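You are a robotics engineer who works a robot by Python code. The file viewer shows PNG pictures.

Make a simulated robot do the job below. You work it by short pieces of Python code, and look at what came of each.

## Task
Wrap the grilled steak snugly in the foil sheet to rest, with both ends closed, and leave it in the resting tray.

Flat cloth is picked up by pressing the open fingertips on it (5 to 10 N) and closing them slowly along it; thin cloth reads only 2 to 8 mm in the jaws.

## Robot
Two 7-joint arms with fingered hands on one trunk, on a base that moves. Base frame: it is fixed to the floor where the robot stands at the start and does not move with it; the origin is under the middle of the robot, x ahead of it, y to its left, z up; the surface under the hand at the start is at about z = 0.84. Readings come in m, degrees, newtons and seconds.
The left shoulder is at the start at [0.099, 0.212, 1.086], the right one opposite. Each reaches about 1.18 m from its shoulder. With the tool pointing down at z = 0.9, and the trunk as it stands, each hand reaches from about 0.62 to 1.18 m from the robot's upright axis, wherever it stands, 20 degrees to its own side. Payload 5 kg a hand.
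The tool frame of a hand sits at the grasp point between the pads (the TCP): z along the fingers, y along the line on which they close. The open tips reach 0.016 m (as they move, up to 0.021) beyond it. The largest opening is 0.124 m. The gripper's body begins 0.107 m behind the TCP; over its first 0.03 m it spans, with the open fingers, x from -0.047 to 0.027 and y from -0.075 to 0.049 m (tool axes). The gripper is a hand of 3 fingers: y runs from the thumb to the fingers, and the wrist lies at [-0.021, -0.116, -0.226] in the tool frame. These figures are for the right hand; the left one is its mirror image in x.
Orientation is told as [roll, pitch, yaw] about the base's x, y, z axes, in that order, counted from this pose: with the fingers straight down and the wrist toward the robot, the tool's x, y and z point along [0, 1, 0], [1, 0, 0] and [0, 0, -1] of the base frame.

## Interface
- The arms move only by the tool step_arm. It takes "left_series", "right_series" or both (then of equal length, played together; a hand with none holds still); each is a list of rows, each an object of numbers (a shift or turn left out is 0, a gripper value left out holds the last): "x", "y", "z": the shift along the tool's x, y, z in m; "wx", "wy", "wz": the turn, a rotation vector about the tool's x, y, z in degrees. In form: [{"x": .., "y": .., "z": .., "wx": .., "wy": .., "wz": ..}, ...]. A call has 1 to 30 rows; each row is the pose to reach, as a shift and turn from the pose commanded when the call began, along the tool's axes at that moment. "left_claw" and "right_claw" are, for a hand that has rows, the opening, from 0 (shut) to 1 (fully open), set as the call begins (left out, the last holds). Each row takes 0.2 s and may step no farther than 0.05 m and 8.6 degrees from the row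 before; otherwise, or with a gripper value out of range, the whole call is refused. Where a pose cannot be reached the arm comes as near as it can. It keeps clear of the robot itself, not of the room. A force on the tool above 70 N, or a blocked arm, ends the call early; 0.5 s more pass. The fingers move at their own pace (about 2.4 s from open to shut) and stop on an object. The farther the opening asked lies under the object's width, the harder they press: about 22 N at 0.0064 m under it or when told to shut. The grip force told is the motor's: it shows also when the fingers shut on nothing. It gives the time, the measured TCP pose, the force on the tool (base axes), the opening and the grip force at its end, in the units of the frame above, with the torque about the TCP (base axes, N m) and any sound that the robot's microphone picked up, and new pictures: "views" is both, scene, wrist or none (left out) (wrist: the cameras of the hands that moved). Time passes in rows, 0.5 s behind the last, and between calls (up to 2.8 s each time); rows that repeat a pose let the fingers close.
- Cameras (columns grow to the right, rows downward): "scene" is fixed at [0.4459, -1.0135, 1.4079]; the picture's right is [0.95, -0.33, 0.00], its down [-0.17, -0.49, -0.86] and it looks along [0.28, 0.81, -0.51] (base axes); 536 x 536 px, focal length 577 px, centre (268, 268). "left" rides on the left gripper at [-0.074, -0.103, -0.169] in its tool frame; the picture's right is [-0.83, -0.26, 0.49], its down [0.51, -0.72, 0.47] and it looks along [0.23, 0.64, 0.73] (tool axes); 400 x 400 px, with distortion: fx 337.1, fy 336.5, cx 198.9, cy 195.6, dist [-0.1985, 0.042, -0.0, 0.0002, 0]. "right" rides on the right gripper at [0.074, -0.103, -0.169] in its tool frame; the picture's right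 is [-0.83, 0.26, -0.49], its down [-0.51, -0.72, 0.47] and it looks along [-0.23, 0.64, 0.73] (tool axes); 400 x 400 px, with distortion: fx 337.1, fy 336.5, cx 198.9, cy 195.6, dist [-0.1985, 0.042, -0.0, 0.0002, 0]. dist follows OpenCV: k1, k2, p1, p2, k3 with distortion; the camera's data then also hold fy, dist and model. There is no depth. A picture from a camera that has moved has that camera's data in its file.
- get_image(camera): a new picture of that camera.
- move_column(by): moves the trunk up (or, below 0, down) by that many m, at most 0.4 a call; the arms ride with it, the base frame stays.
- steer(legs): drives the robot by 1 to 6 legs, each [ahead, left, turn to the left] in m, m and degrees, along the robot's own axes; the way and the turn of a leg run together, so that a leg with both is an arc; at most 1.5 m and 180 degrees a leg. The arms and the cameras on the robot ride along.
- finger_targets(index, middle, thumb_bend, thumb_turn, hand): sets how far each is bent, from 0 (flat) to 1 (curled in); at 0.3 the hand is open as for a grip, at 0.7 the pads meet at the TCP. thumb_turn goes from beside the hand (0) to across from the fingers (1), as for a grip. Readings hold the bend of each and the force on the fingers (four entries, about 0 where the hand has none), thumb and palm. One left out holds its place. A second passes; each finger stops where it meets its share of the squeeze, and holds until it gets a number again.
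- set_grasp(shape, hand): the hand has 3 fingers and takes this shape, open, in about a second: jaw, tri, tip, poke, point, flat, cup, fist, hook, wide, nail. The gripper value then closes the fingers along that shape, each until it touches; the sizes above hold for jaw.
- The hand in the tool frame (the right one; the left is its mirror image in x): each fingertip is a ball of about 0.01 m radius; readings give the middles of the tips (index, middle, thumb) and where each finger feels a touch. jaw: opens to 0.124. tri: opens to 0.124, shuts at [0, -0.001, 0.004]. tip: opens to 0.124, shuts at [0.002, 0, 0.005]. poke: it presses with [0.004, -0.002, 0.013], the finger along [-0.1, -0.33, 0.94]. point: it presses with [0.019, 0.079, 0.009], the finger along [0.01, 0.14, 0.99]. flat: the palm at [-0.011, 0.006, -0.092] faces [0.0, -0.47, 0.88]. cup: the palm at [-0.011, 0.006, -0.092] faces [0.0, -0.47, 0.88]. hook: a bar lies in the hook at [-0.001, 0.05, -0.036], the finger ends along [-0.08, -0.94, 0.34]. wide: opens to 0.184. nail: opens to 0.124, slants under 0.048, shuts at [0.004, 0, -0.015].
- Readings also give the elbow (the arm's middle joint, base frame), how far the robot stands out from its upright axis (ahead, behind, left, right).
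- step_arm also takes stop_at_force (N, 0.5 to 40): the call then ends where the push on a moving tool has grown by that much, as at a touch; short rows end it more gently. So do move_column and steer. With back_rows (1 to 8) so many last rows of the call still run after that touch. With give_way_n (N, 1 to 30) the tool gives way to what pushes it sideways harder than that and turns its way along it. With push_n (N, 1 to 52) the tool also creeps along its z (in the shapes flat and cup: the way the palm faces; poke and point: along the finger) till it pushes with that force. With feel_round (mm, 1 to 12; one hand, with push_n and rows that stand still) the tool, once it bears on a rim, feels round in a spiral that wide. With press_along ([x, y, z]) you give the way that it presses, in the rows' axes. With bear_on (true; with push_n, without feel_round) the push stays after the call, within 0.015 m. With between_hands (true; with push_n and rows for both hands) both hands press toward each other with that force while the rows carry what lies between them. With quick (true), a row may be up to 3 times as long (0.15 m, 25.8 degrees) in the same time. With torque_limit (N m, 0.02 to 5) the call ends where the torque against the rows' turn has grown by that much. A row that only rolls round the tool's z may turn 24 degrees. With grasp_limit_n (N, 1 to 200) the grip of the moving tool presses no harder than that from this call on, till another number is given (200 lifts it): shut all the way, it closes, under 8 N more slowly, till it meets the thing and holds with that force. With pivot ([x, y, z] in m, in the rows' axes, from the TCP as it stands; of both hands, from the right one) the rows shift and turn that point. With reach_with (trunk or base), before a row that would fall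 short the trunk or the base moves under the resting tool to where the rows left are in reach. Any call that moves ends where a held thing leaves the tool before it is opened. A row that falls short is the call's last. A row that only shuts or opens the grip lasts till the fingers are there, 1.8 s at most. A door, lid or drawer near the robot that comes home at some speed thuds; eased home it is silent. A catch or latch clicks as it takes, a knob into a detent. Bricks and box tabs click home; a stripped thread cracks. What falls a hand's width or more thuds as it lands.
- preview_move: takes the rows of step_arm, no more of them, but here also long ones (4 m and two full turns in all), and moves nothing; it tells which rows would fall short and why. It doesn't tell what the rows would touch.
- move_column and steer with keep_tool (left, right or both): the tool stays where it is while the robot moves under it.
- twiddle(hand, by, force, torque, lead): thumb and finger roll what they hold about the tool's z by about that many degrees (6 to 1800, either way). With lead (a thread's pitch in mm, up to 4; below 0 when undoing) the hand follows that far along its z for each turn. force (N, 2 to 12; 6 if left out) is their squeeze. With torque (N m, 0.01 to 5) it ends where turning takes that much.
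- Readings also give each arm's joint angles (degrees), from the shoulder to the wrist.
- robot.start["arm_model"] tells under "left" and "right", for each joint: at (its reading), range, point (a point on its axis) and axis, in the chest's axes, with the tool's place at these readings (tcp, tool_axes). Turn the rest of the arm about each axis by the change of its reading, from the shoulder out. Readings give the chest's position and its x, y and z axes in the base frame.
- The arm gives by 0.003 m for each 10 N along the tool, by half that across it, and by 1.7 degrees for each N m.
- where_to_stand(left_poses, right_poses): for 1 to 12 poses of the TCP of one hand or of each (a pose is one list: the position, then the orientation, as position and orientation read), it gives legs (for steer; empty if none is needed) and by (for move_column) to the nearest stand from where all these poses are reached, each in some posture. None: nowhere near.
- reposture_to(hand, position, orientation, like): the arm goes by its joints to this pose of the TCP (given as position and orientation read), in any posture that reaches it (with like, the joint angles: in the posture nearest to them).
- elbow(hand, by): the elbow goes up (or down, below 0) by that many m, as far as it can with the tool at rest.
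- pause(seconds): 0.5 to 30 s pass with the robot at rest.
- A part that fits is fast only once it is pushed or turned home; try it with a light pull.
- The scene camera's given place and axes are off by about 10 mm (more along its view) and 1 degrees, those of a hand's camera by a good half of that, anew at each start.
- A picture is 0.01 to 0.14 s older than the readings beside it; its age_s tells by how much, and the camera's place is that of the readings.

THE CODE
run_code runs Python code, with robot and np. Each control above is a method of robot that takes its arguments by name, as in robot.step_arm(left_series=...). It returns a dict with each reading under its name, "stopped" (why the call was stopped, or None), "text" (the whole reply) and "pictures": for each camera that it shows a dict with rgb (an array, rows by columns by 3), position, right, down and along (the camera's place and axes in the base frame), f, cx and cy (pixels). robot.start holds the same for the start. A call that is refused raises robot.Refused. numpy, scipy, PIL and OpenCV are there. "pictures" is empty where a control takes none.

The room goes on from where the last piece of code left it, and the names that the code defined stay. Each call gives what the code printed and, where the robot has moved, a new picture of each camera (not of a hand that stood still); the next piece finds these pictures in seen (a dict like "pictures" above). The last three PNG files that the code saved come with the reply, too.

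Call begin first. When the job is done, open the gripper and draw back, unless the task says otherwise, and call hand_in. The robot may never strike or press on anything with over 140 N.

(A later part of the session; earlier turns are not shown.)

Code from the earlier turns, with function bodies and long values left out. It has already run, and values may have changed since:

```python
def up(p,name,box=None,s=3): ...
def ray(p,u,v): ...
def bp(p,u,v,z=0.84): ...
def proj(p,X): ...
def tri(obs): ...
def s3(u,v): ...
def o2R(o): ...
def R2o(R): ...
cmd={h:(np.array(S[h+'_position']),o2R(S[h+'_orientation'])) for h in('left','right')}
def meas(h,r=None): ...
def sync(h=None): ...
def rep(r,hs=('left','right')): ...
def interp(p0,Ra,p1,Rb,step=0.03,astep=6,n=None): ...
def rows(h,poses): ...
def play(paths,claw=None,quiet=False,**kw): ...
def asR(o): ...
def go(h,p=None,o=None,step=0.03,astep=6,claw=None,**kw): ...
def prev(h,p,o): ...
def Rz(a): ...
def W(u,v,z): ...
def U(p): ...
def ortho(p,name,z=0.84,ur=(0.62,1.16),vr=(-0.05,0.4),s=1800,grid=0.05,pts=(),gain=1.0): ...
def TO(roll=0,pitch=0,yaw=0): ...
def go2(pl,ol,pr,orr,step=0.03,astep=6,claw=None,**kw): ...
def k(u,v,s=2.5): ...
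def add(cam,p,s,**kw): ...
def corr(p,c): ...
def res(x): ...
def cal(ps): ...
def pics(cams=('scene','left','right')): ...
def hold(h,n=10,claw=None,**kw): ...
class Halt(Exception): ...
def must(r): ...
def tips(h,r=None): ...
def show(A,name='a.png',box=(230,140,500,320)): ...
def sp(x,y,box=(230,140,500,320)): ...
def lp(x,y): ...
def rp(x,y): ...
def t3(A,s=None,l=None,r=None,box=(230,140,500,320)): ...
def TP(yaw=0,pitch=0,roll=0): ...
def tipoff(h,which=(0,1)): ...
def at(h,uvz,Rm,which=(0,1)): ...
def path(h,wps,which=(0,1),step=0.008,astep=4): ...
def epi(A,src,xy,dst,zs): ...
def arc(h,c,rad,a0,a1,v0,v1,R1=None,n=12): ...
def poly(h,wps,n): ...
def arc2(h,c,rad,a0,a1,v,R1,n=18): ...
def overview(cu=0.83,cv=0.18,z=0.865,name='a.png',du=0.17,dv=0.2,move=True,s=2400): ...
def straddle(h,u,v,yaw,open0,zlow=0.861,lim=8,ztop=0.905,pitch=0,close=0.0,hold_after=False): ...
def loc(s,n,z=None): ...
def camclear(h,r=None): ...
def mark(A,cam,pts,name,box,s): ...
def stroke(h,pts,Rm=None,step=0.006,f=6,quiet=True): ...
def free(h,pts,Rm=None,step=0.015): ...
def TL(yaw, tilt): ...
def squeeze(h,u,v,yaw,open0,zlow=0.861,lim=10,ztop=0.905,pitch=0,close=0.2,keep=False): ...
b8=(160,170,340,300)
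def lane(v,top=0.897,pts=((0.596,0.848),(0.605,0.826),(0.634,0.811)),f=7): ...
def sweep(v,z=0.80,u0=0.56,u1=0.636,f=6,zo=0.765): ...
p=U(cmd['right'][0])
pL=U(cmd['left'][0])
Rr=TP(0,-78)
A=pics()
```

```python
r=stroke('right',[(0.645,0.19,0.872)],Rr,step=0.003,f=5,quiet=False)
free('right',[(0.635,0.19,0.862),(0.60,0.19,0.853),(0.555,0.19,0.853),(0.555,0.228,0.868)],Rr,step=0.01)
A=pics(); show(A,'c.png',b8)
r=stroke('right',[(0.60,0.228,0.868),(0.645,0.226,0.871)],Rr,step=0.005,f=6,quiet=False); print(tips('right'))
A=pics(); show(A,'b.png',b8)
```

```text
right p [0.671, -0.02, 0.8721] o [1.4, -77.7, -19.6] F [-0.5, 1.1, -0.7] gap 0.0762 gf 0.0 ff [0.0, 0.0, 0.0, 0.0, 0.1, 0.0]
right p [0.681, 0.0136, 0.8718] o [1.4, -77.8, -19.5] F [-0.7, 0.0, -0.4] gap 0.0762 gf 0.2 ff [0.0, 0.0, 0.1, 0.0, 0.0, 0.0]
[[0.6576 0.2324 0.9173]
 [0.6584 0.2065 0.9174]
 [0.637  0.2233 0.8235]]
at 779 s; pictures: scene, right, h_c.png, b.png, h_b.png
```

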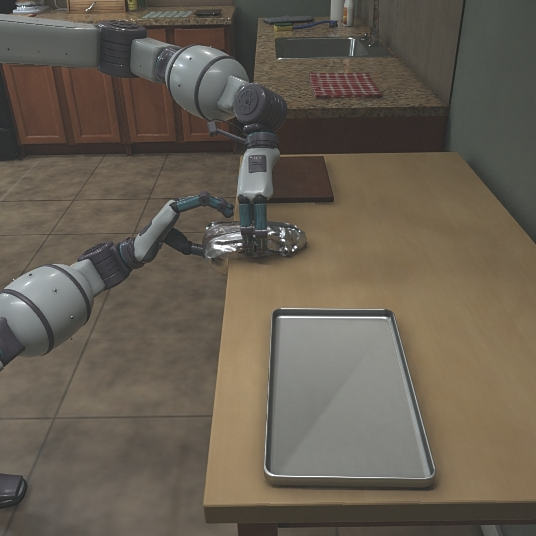

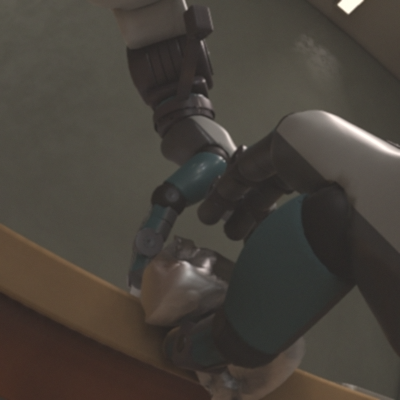

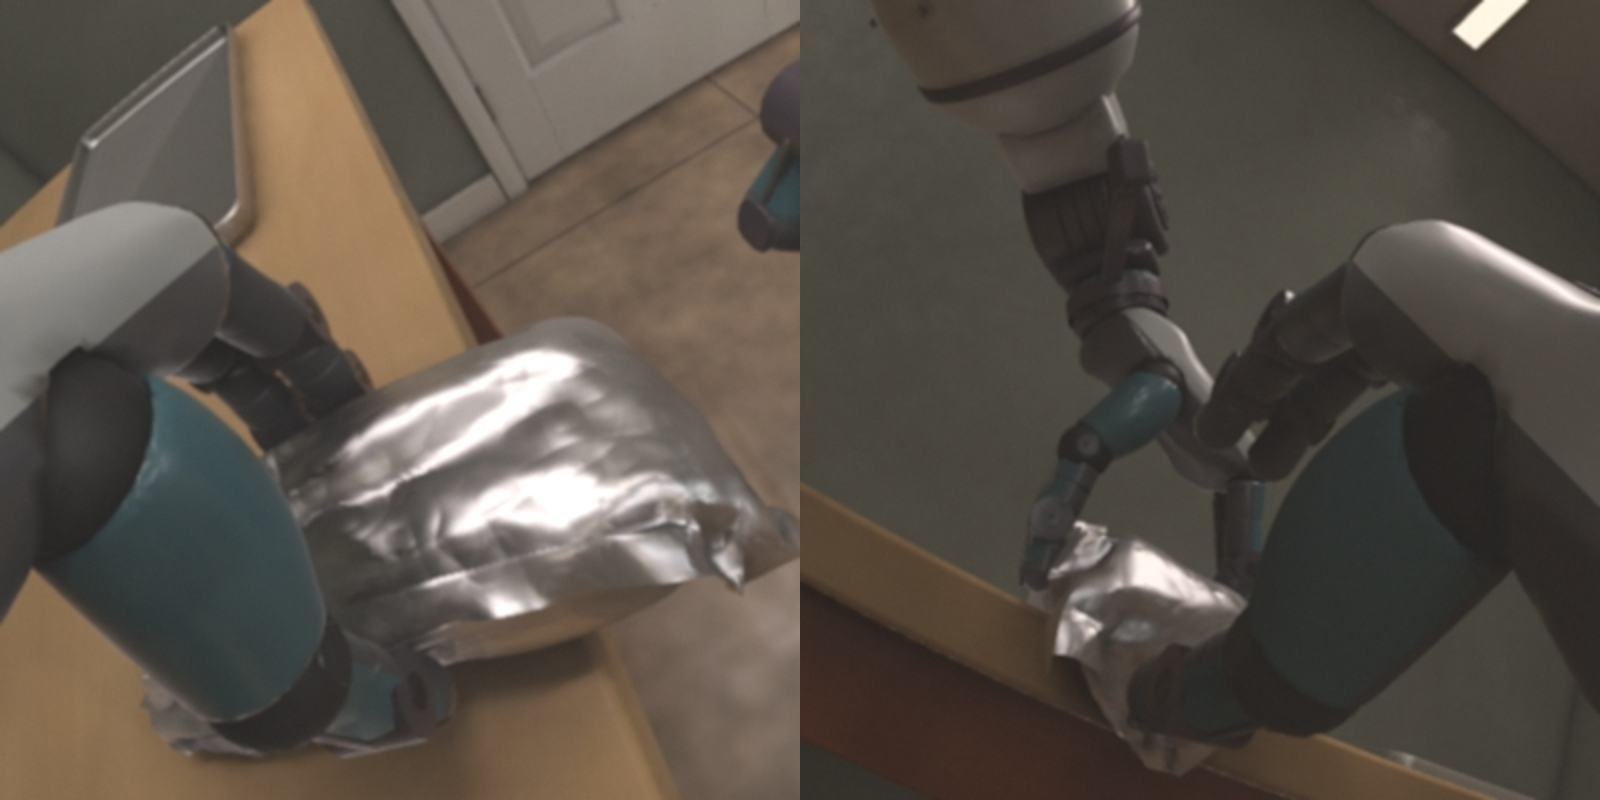

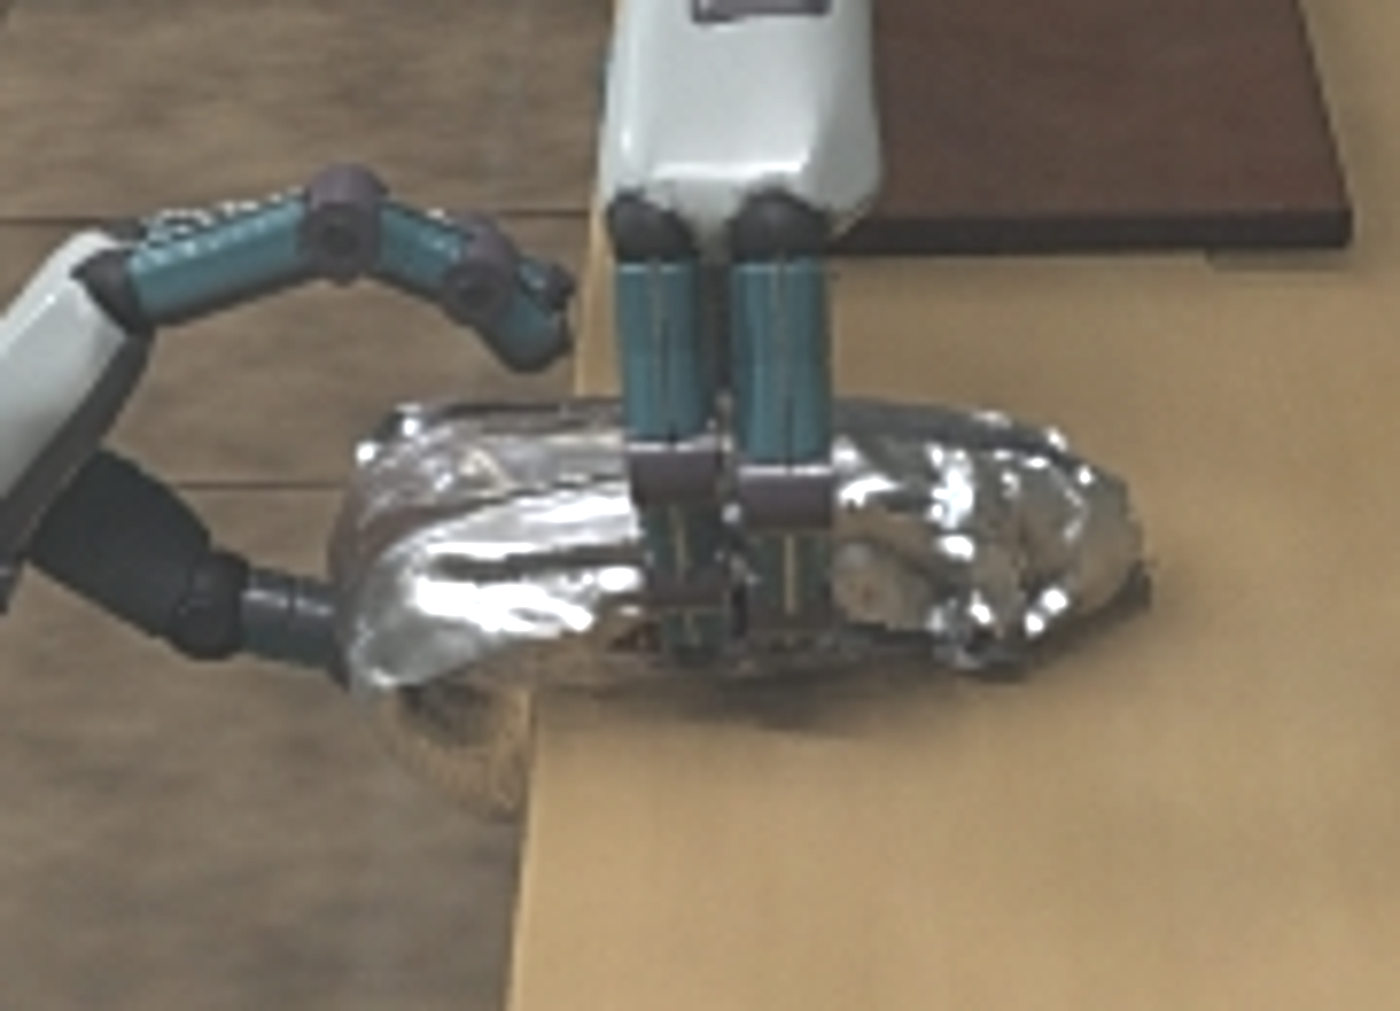

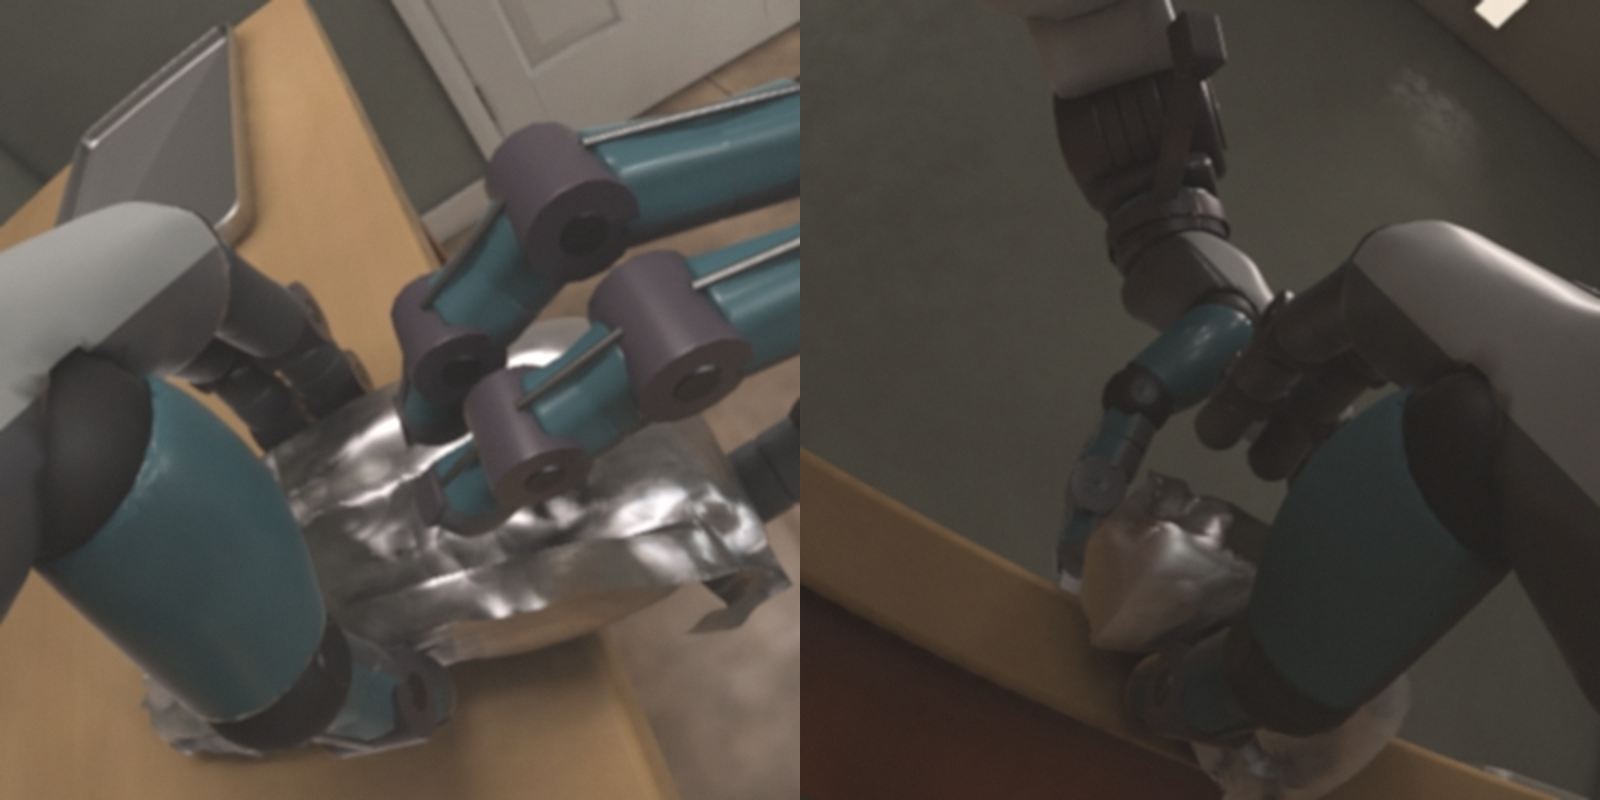

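```python
r=go('right',W(0.645,0.226,0.862),n=None) if False else None
r=play({'right':interp(*cmd['right'],W(0.645,0.226,0.861),Rr,n=5)+[(W(0.645,0.226,0.861),Rr)]*4},claw={'right':0.22},grasp_limit_n=10); print(tips('right'))
hold('right',4,claw=0.62,quiet=True)
free('right',[(0.635,0.226,0.853),(0.55,0.226,0.848),(0.53,0.16,0.85)],Rr,step=0.01)
A=pics(); show(A,'b.png',b8)
```

```text
right p [0.6825, 0.0153, 0.8622] o [0.7, -77.9, -18.9] F [-1.3, 0.5, 0.9] gap 0.0306 gf 10.2 ff [0.2, 0.4, 0.0, 0.0, 0.4, 0.0]
[[0.6543 0.2334 0.8825]
 [0.655  0.2097 0.8852]
 [0.6411 0.225  0.8294]]
at 787 s; pictures: scene, right, b.png, h_b.png
```

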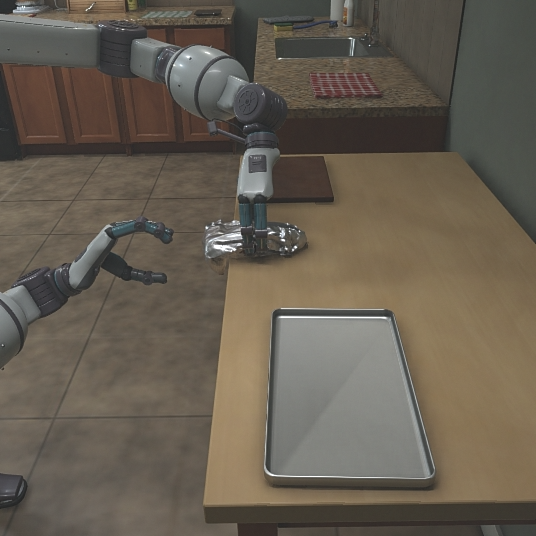

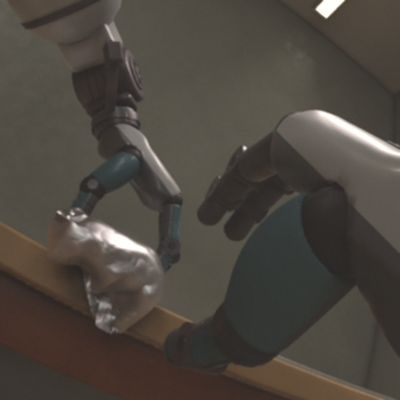

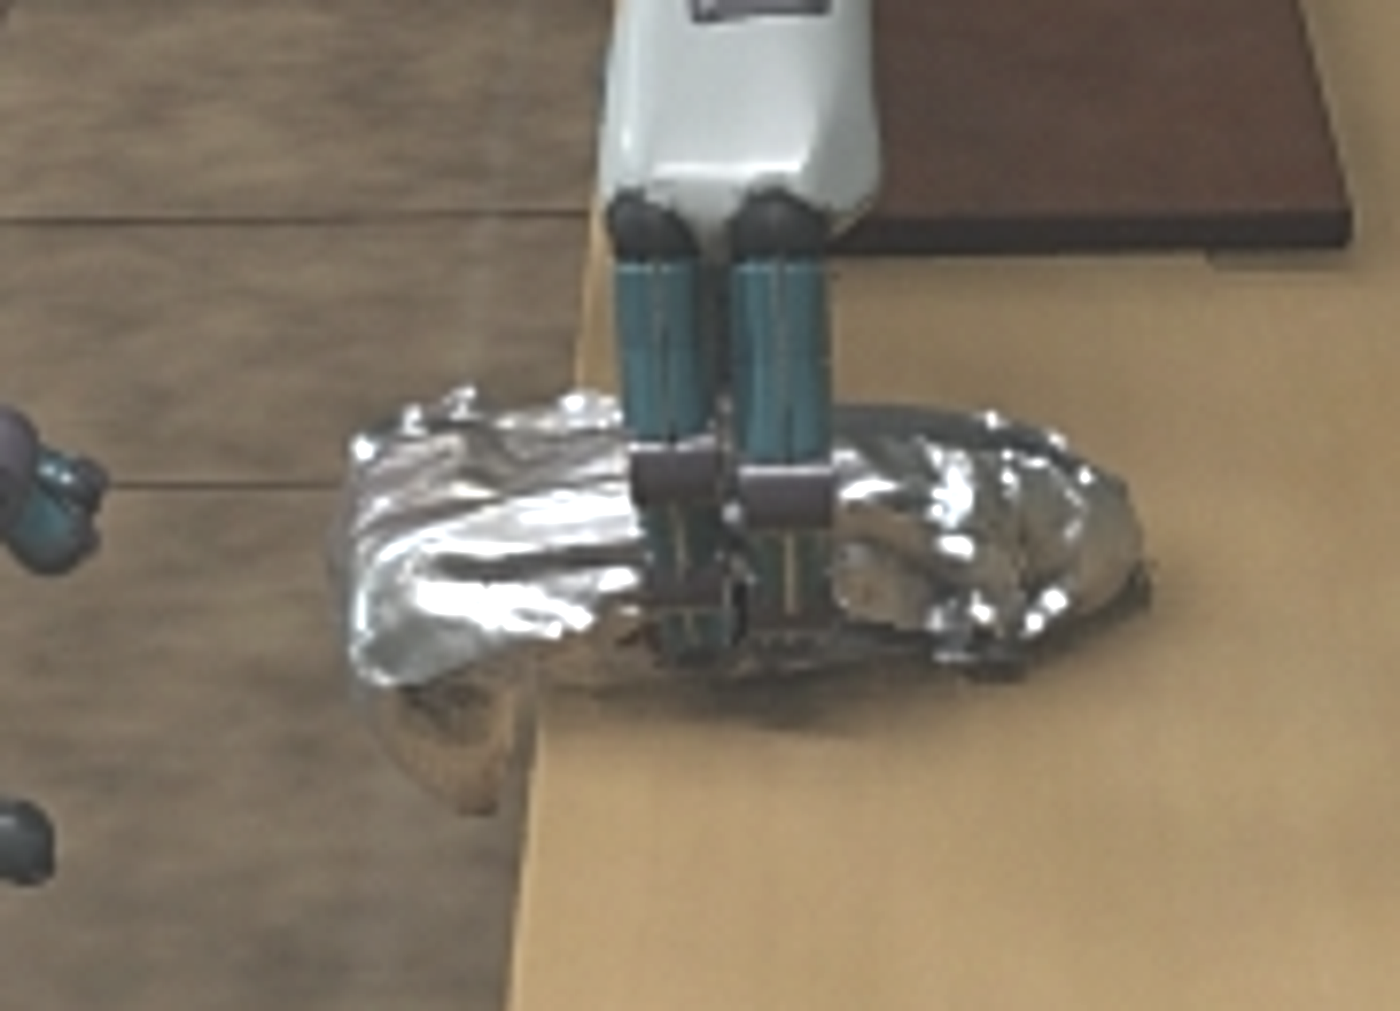

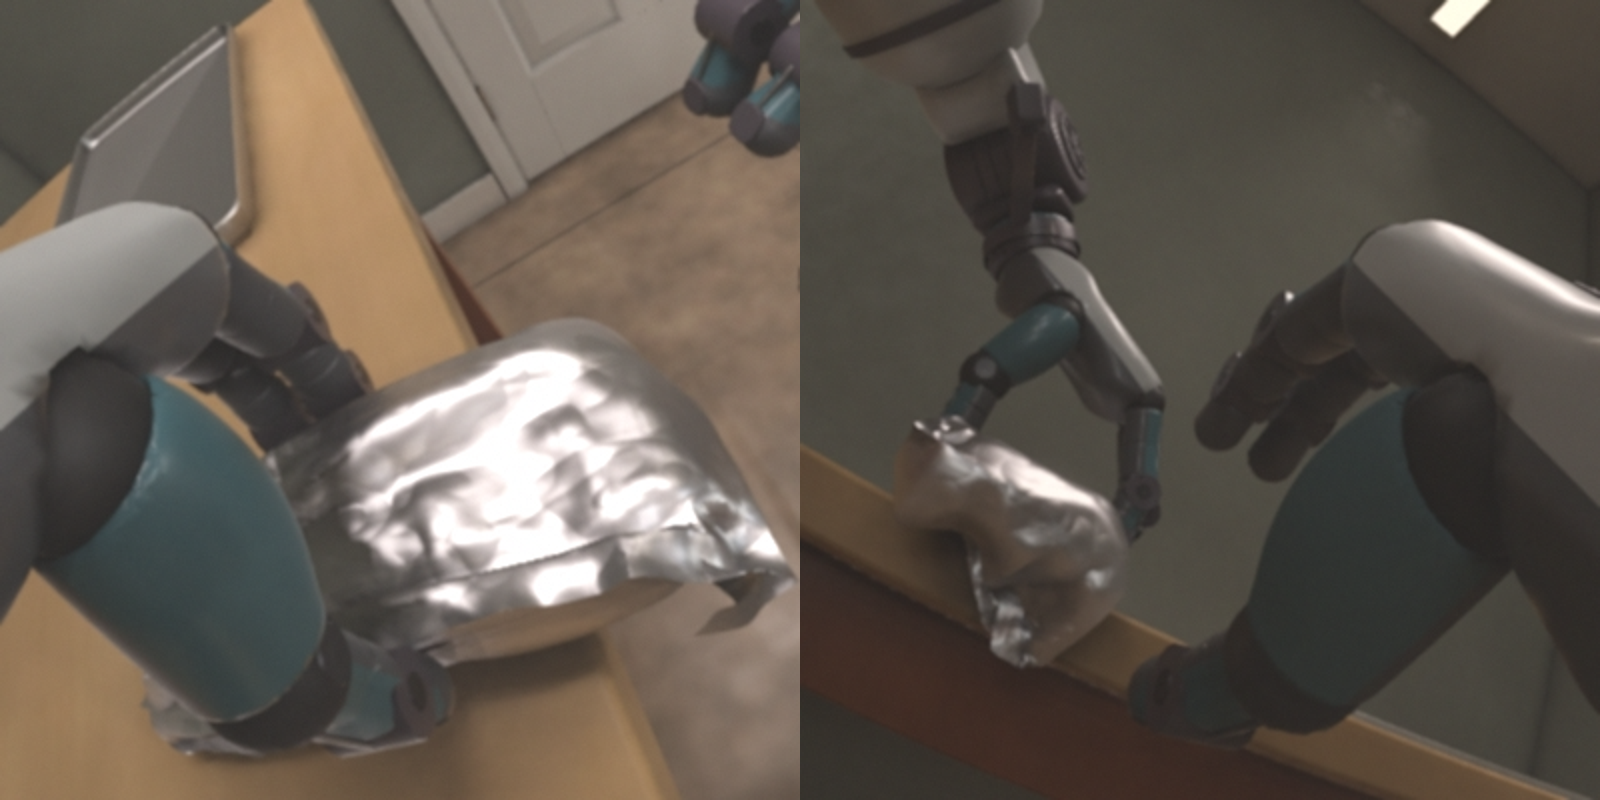

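```python
r=go('left',W(0.704,0.202,0.885),TL(-90,4),step=0.003,astep=1.5)
r=go('left',W(0.704,0.202,0.906),TL(-90,5),step=0.003,astep=1.5)
A=pics(); show(A,'c.png',b8)
r=go('left',W(0.815,0.202,0.906),TL(-90,2),step=0.006,stop_at_force=3)
A=pics(); show(A,'b.png',(200,150,400,320))
```

```text
left p [0.7354, -0.0272, 0.8897] o [-3.3, -0.4, -107.9] F [0.9, 0.2, -3.4] gap 0.0651 gf 22.2 ff [0.8, 0.9, 0.1, 0.0, 1.0, 0.0]
left p [0.7338, -0.0264, 0.9101] o [-4.1, -0.4, -108.0] F [0.4, 0.5, -3.8] gap 0.065 gf 22.1 ff [0.9, 1.0, 0.0, 0.1, 0.9, 0.0]
left p [0.8391, -0.0602, 0.9121] o [-1.2, -0.6, -108.1] F [0.1, 0.6, -4.1] gap 0.0652 gf 22.1 ff [0.8, 0.9, 0.1, 0.1, 0.8, 0.0]
at 796 s; pictures: scene, left, h_c.png, b.png, h_b.png
```

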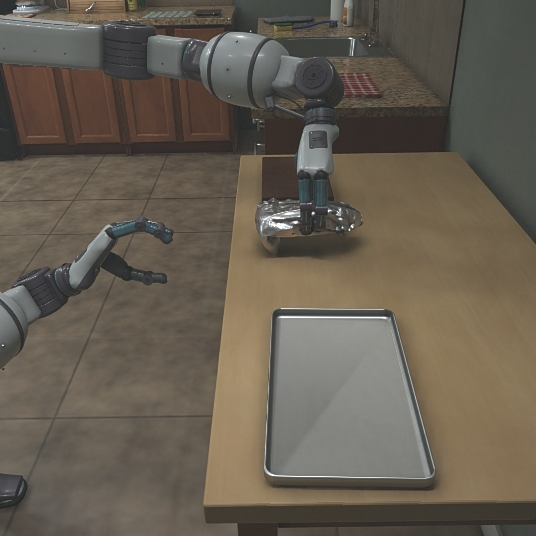

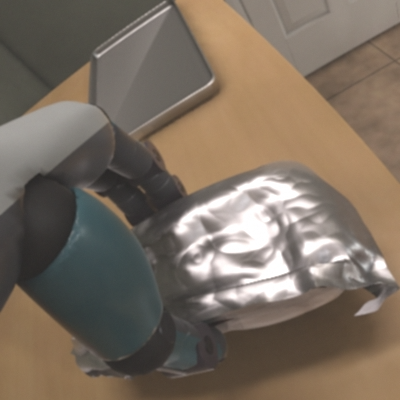

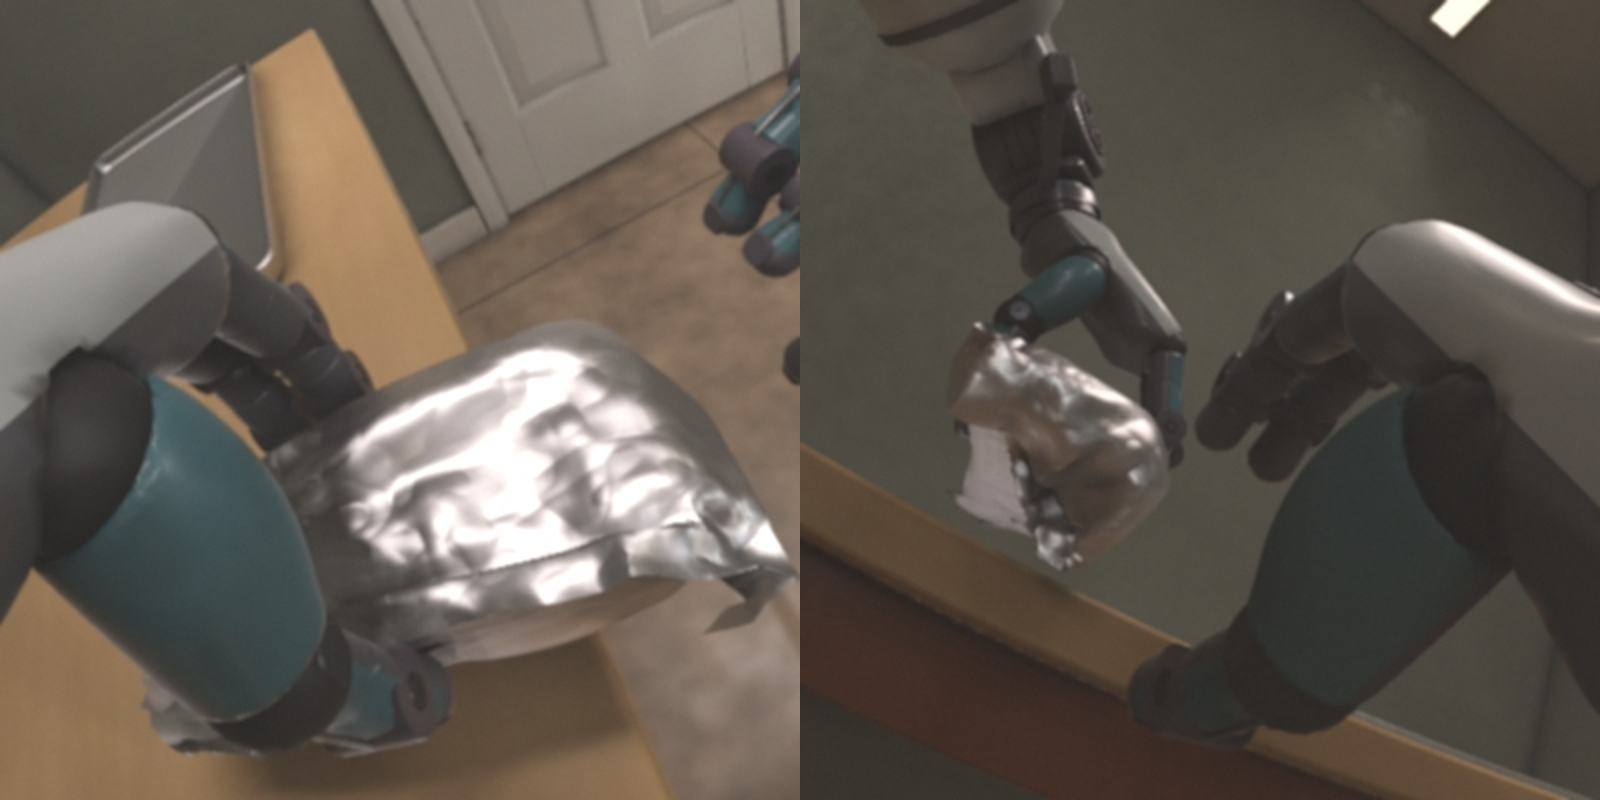

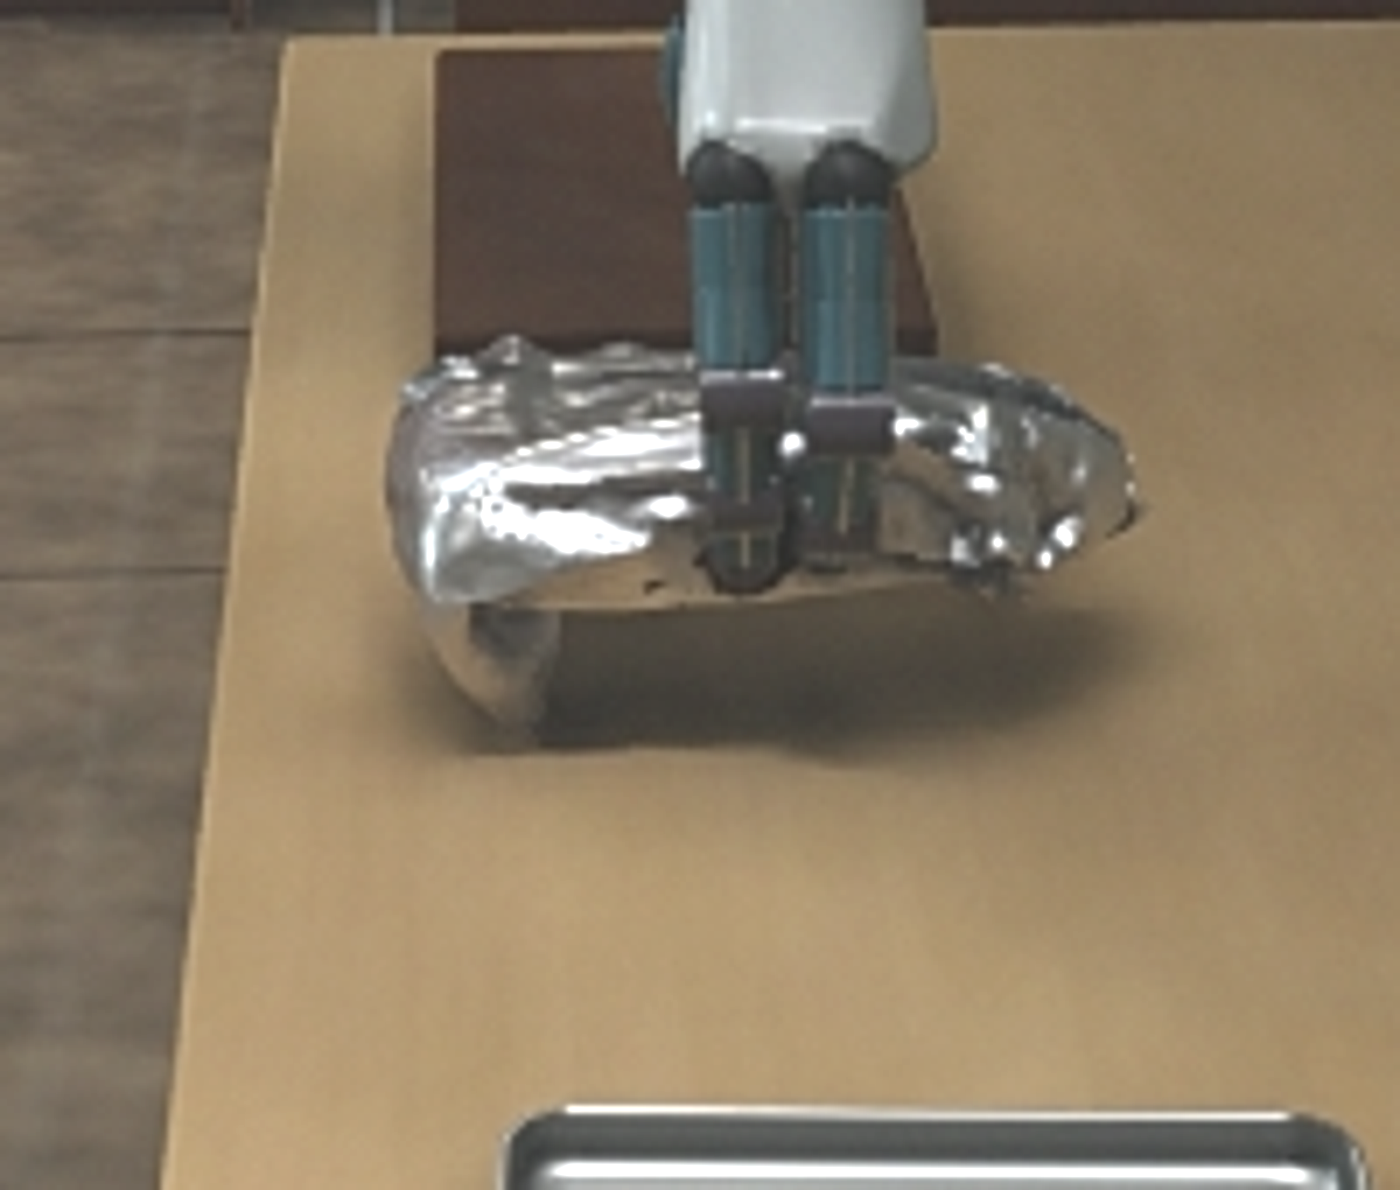

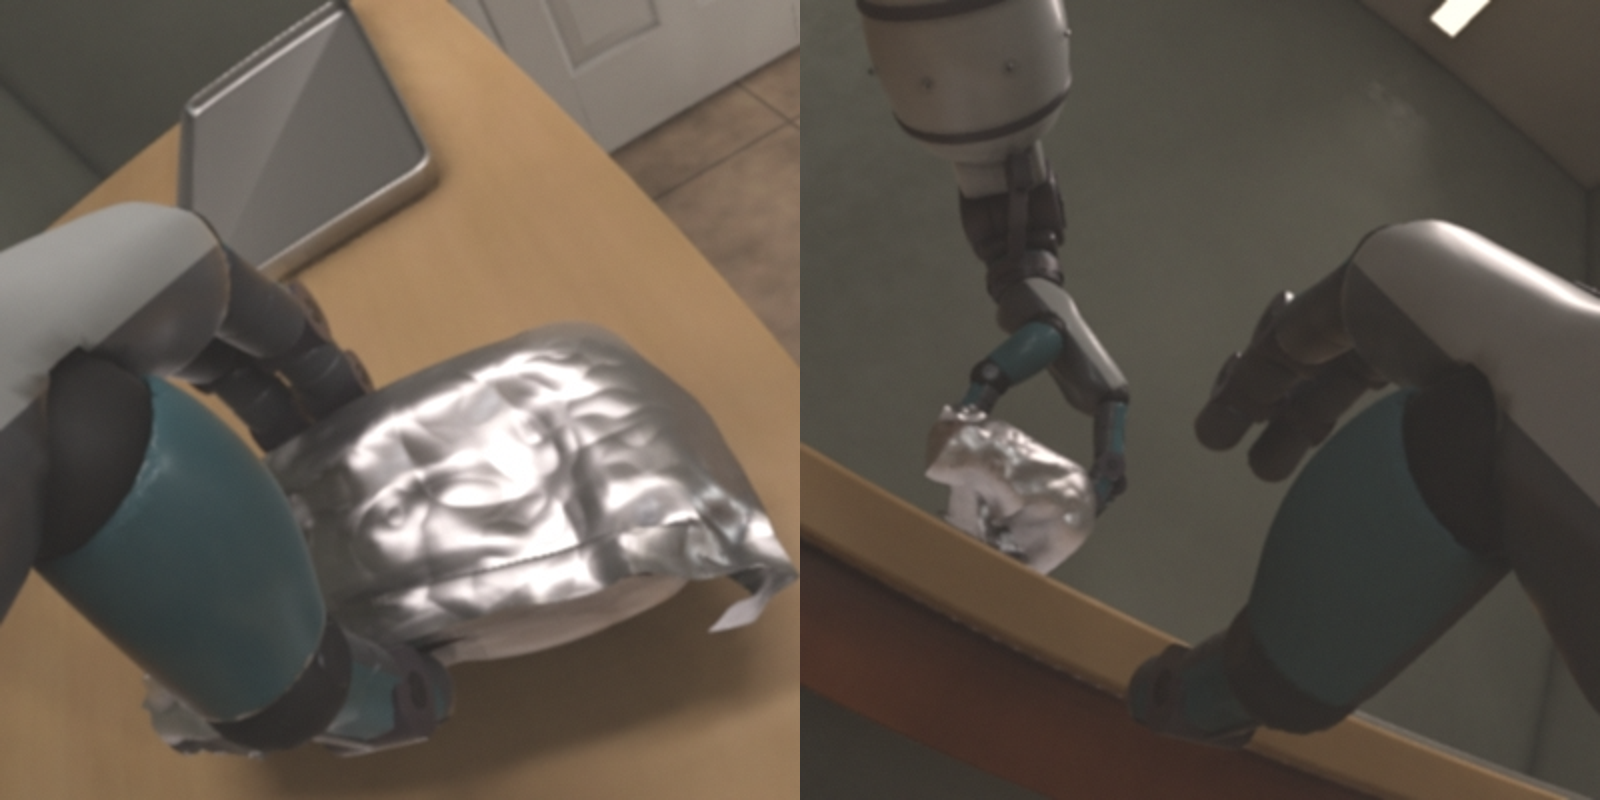

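```python
ps=poly('left',[((0.804,0.202,0.896),TL(-90,0)),((0.791,0.202,0.884),TL(-90,-2)),((0.781,0.202,0.874),TL(-90,-3)),((0.778,0.202,0.869),TL(-90,-2)),((0.778,0.202,0.864),TL(-90,0))],[5,6,5,3,3])
r=play({'left':ps},stop_at_force=8); print(U(cmd['left'][0]))
must(go('right',W(0.56,0.15,0.92),TP(5,-45),claw=0,quiet=True))
A=pics(); show(A,'b.png',(200,150,400,320))
```

```text
left p [0.8044, -0.049, 0.8717] o [0.5, -0.6, -107.9] F [0.9, -0.2, 0.7] gap 0.0643 gf 22.0 ff [0.8, 1.0, 0.0, 0.0, 1.0, 0.0]
[0.778 0.202 0.864]
at 802 s; pictures: scene, right, left, b.png, h_b.png
```

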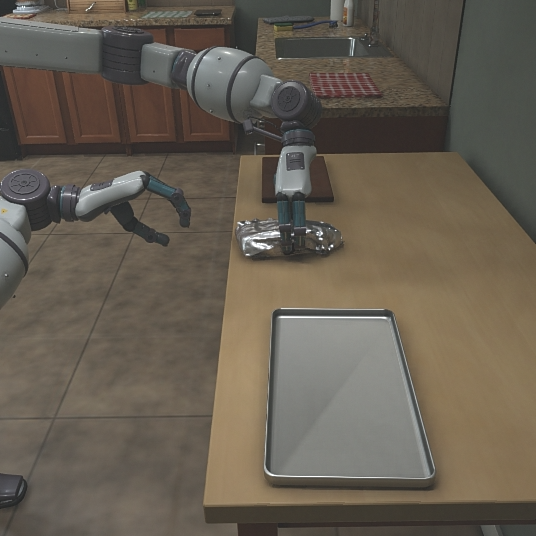

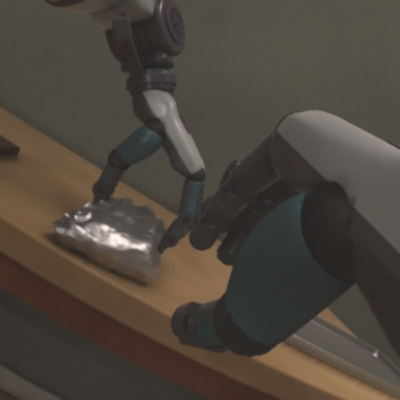

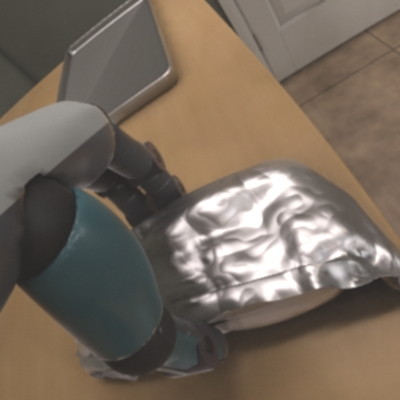

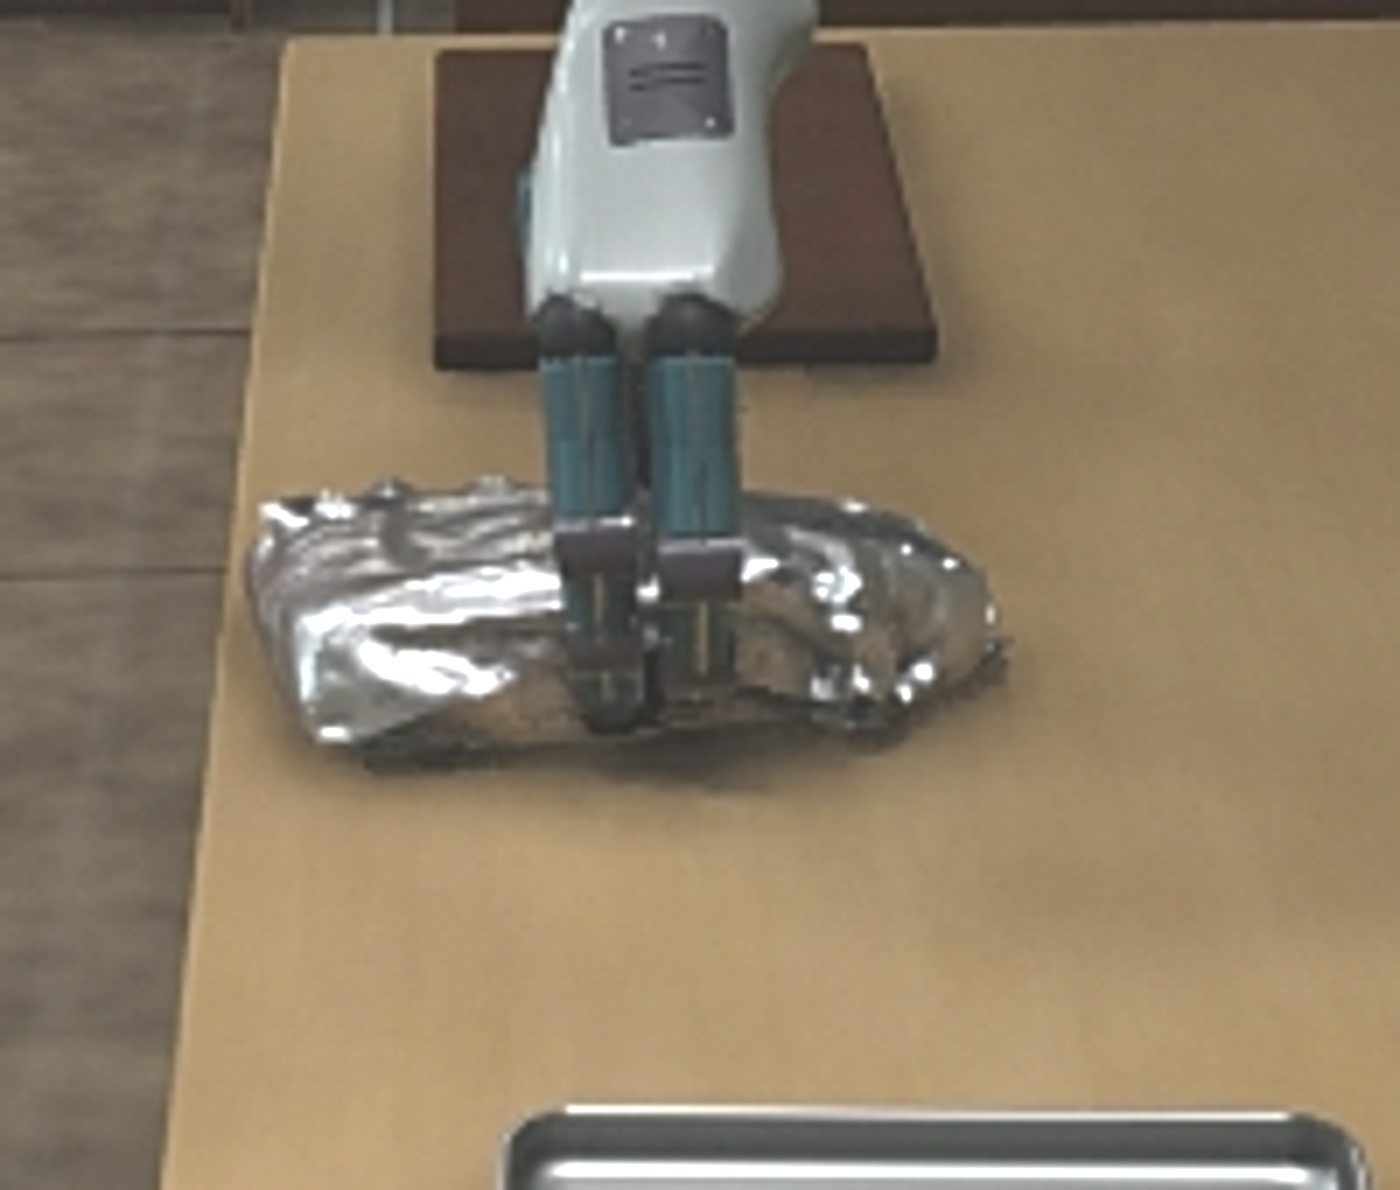

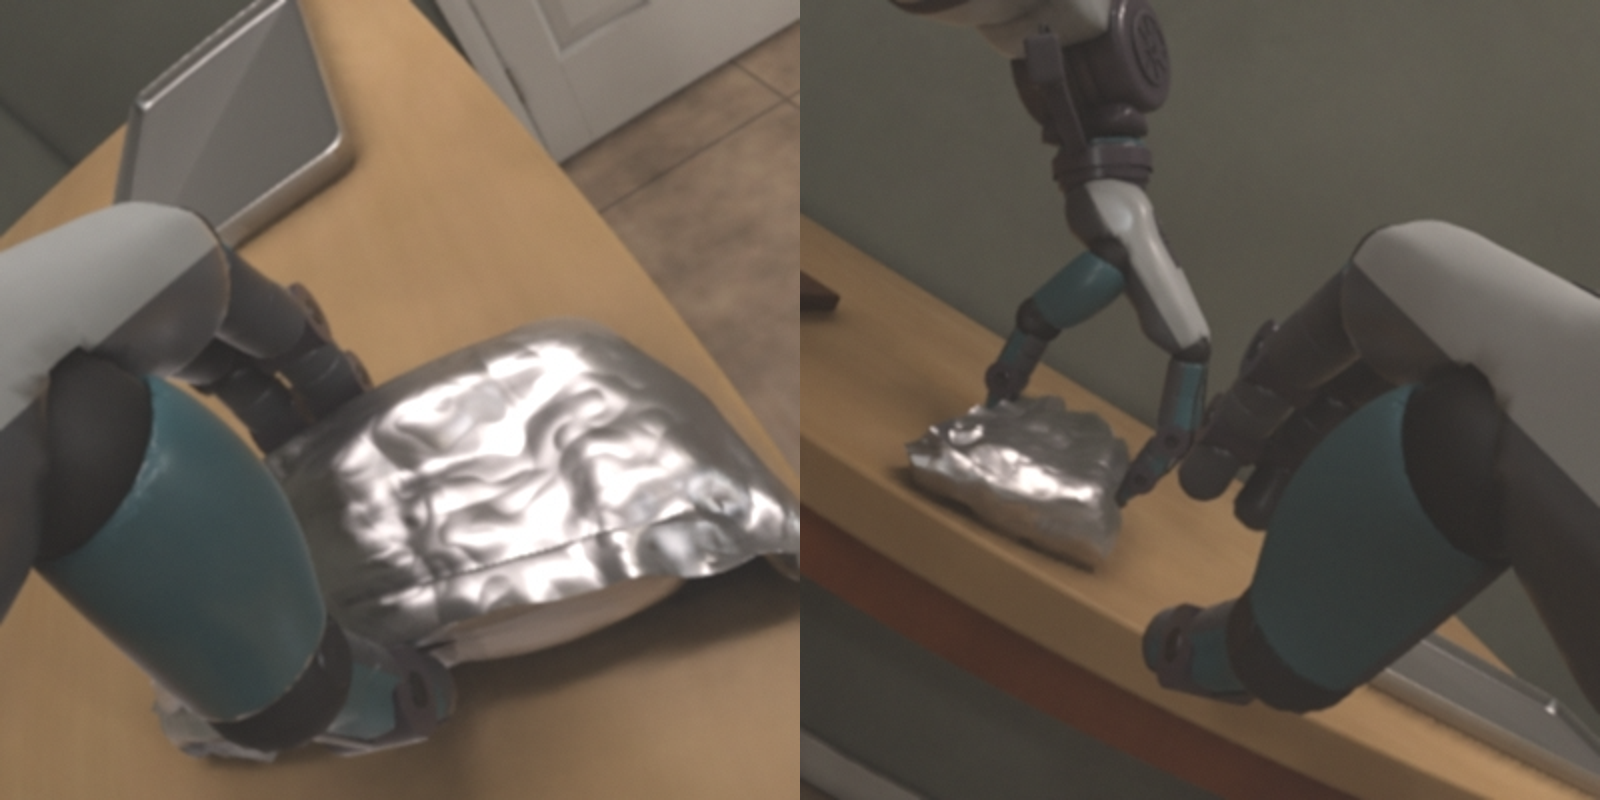

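```python
Rr=TP(10,-40)
free('right',[(0.62,0.19,0.93),(0.704,0.195,0.915)],Rr,step=0.02); hold('right',2,quiet=True)
r=stroke('right',[(0.704,0.195,0.878)],Rr,step=0.003,f=12,quiet=False); print(tips('right')[2])
free('right',[(0.704,0.195,0.91)],Rr)
Rr=TP(60,-20)
free('right',[(0.70,0.21,0.915)],Rr)
r=stroke('right',[(0.70,0.225,0.893),(0.703,0.25,0.888),(0.705,0.264,0.876),(0.705,0.266,0.860)],Rr,step=0.004,f=7,quiet=False); print(tips('right'))
A=pics(); show(A,'b.png',(200,150,400,320))
```

```text
right p [0.7283, -0.0329, 0.8941] o [0.3, -40.2, -8.4] F [-0.2, 0.9, 2.9] gap 0.0 gf 9.8 ff [0.0, 0.1, 0.0, 0.0, 0.1, 0.0]
STOPPED stopped in row 12 (right hand): the force on the tool changed by as much as was asked; the commanded pose now lies on the row's line, as far along as the tool got
[0.6994 0.194  0.8884]
right p [0.7424, 0.0135, 0.891] o [0.3, -19.8, 42.3] F [1.4, 1.4, 1.9] gap 0.0 gf 10.1 ff [0.0, 0.0, 0.1, 0.0, 0.1, 0.0]
STOPPED stopped in row 14 (right hand): the force on the tool changed by as much as was asked; the commanded pose now lies on the row's line, as far along as the tool got
[[0.6969 0.2512 0.8878]
 [0.7167 0.2375 0.8869]
 [0.7006 0.2372 0.8859]]
at 815 s; pictures: scene, right, b.png, h_b.png
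```

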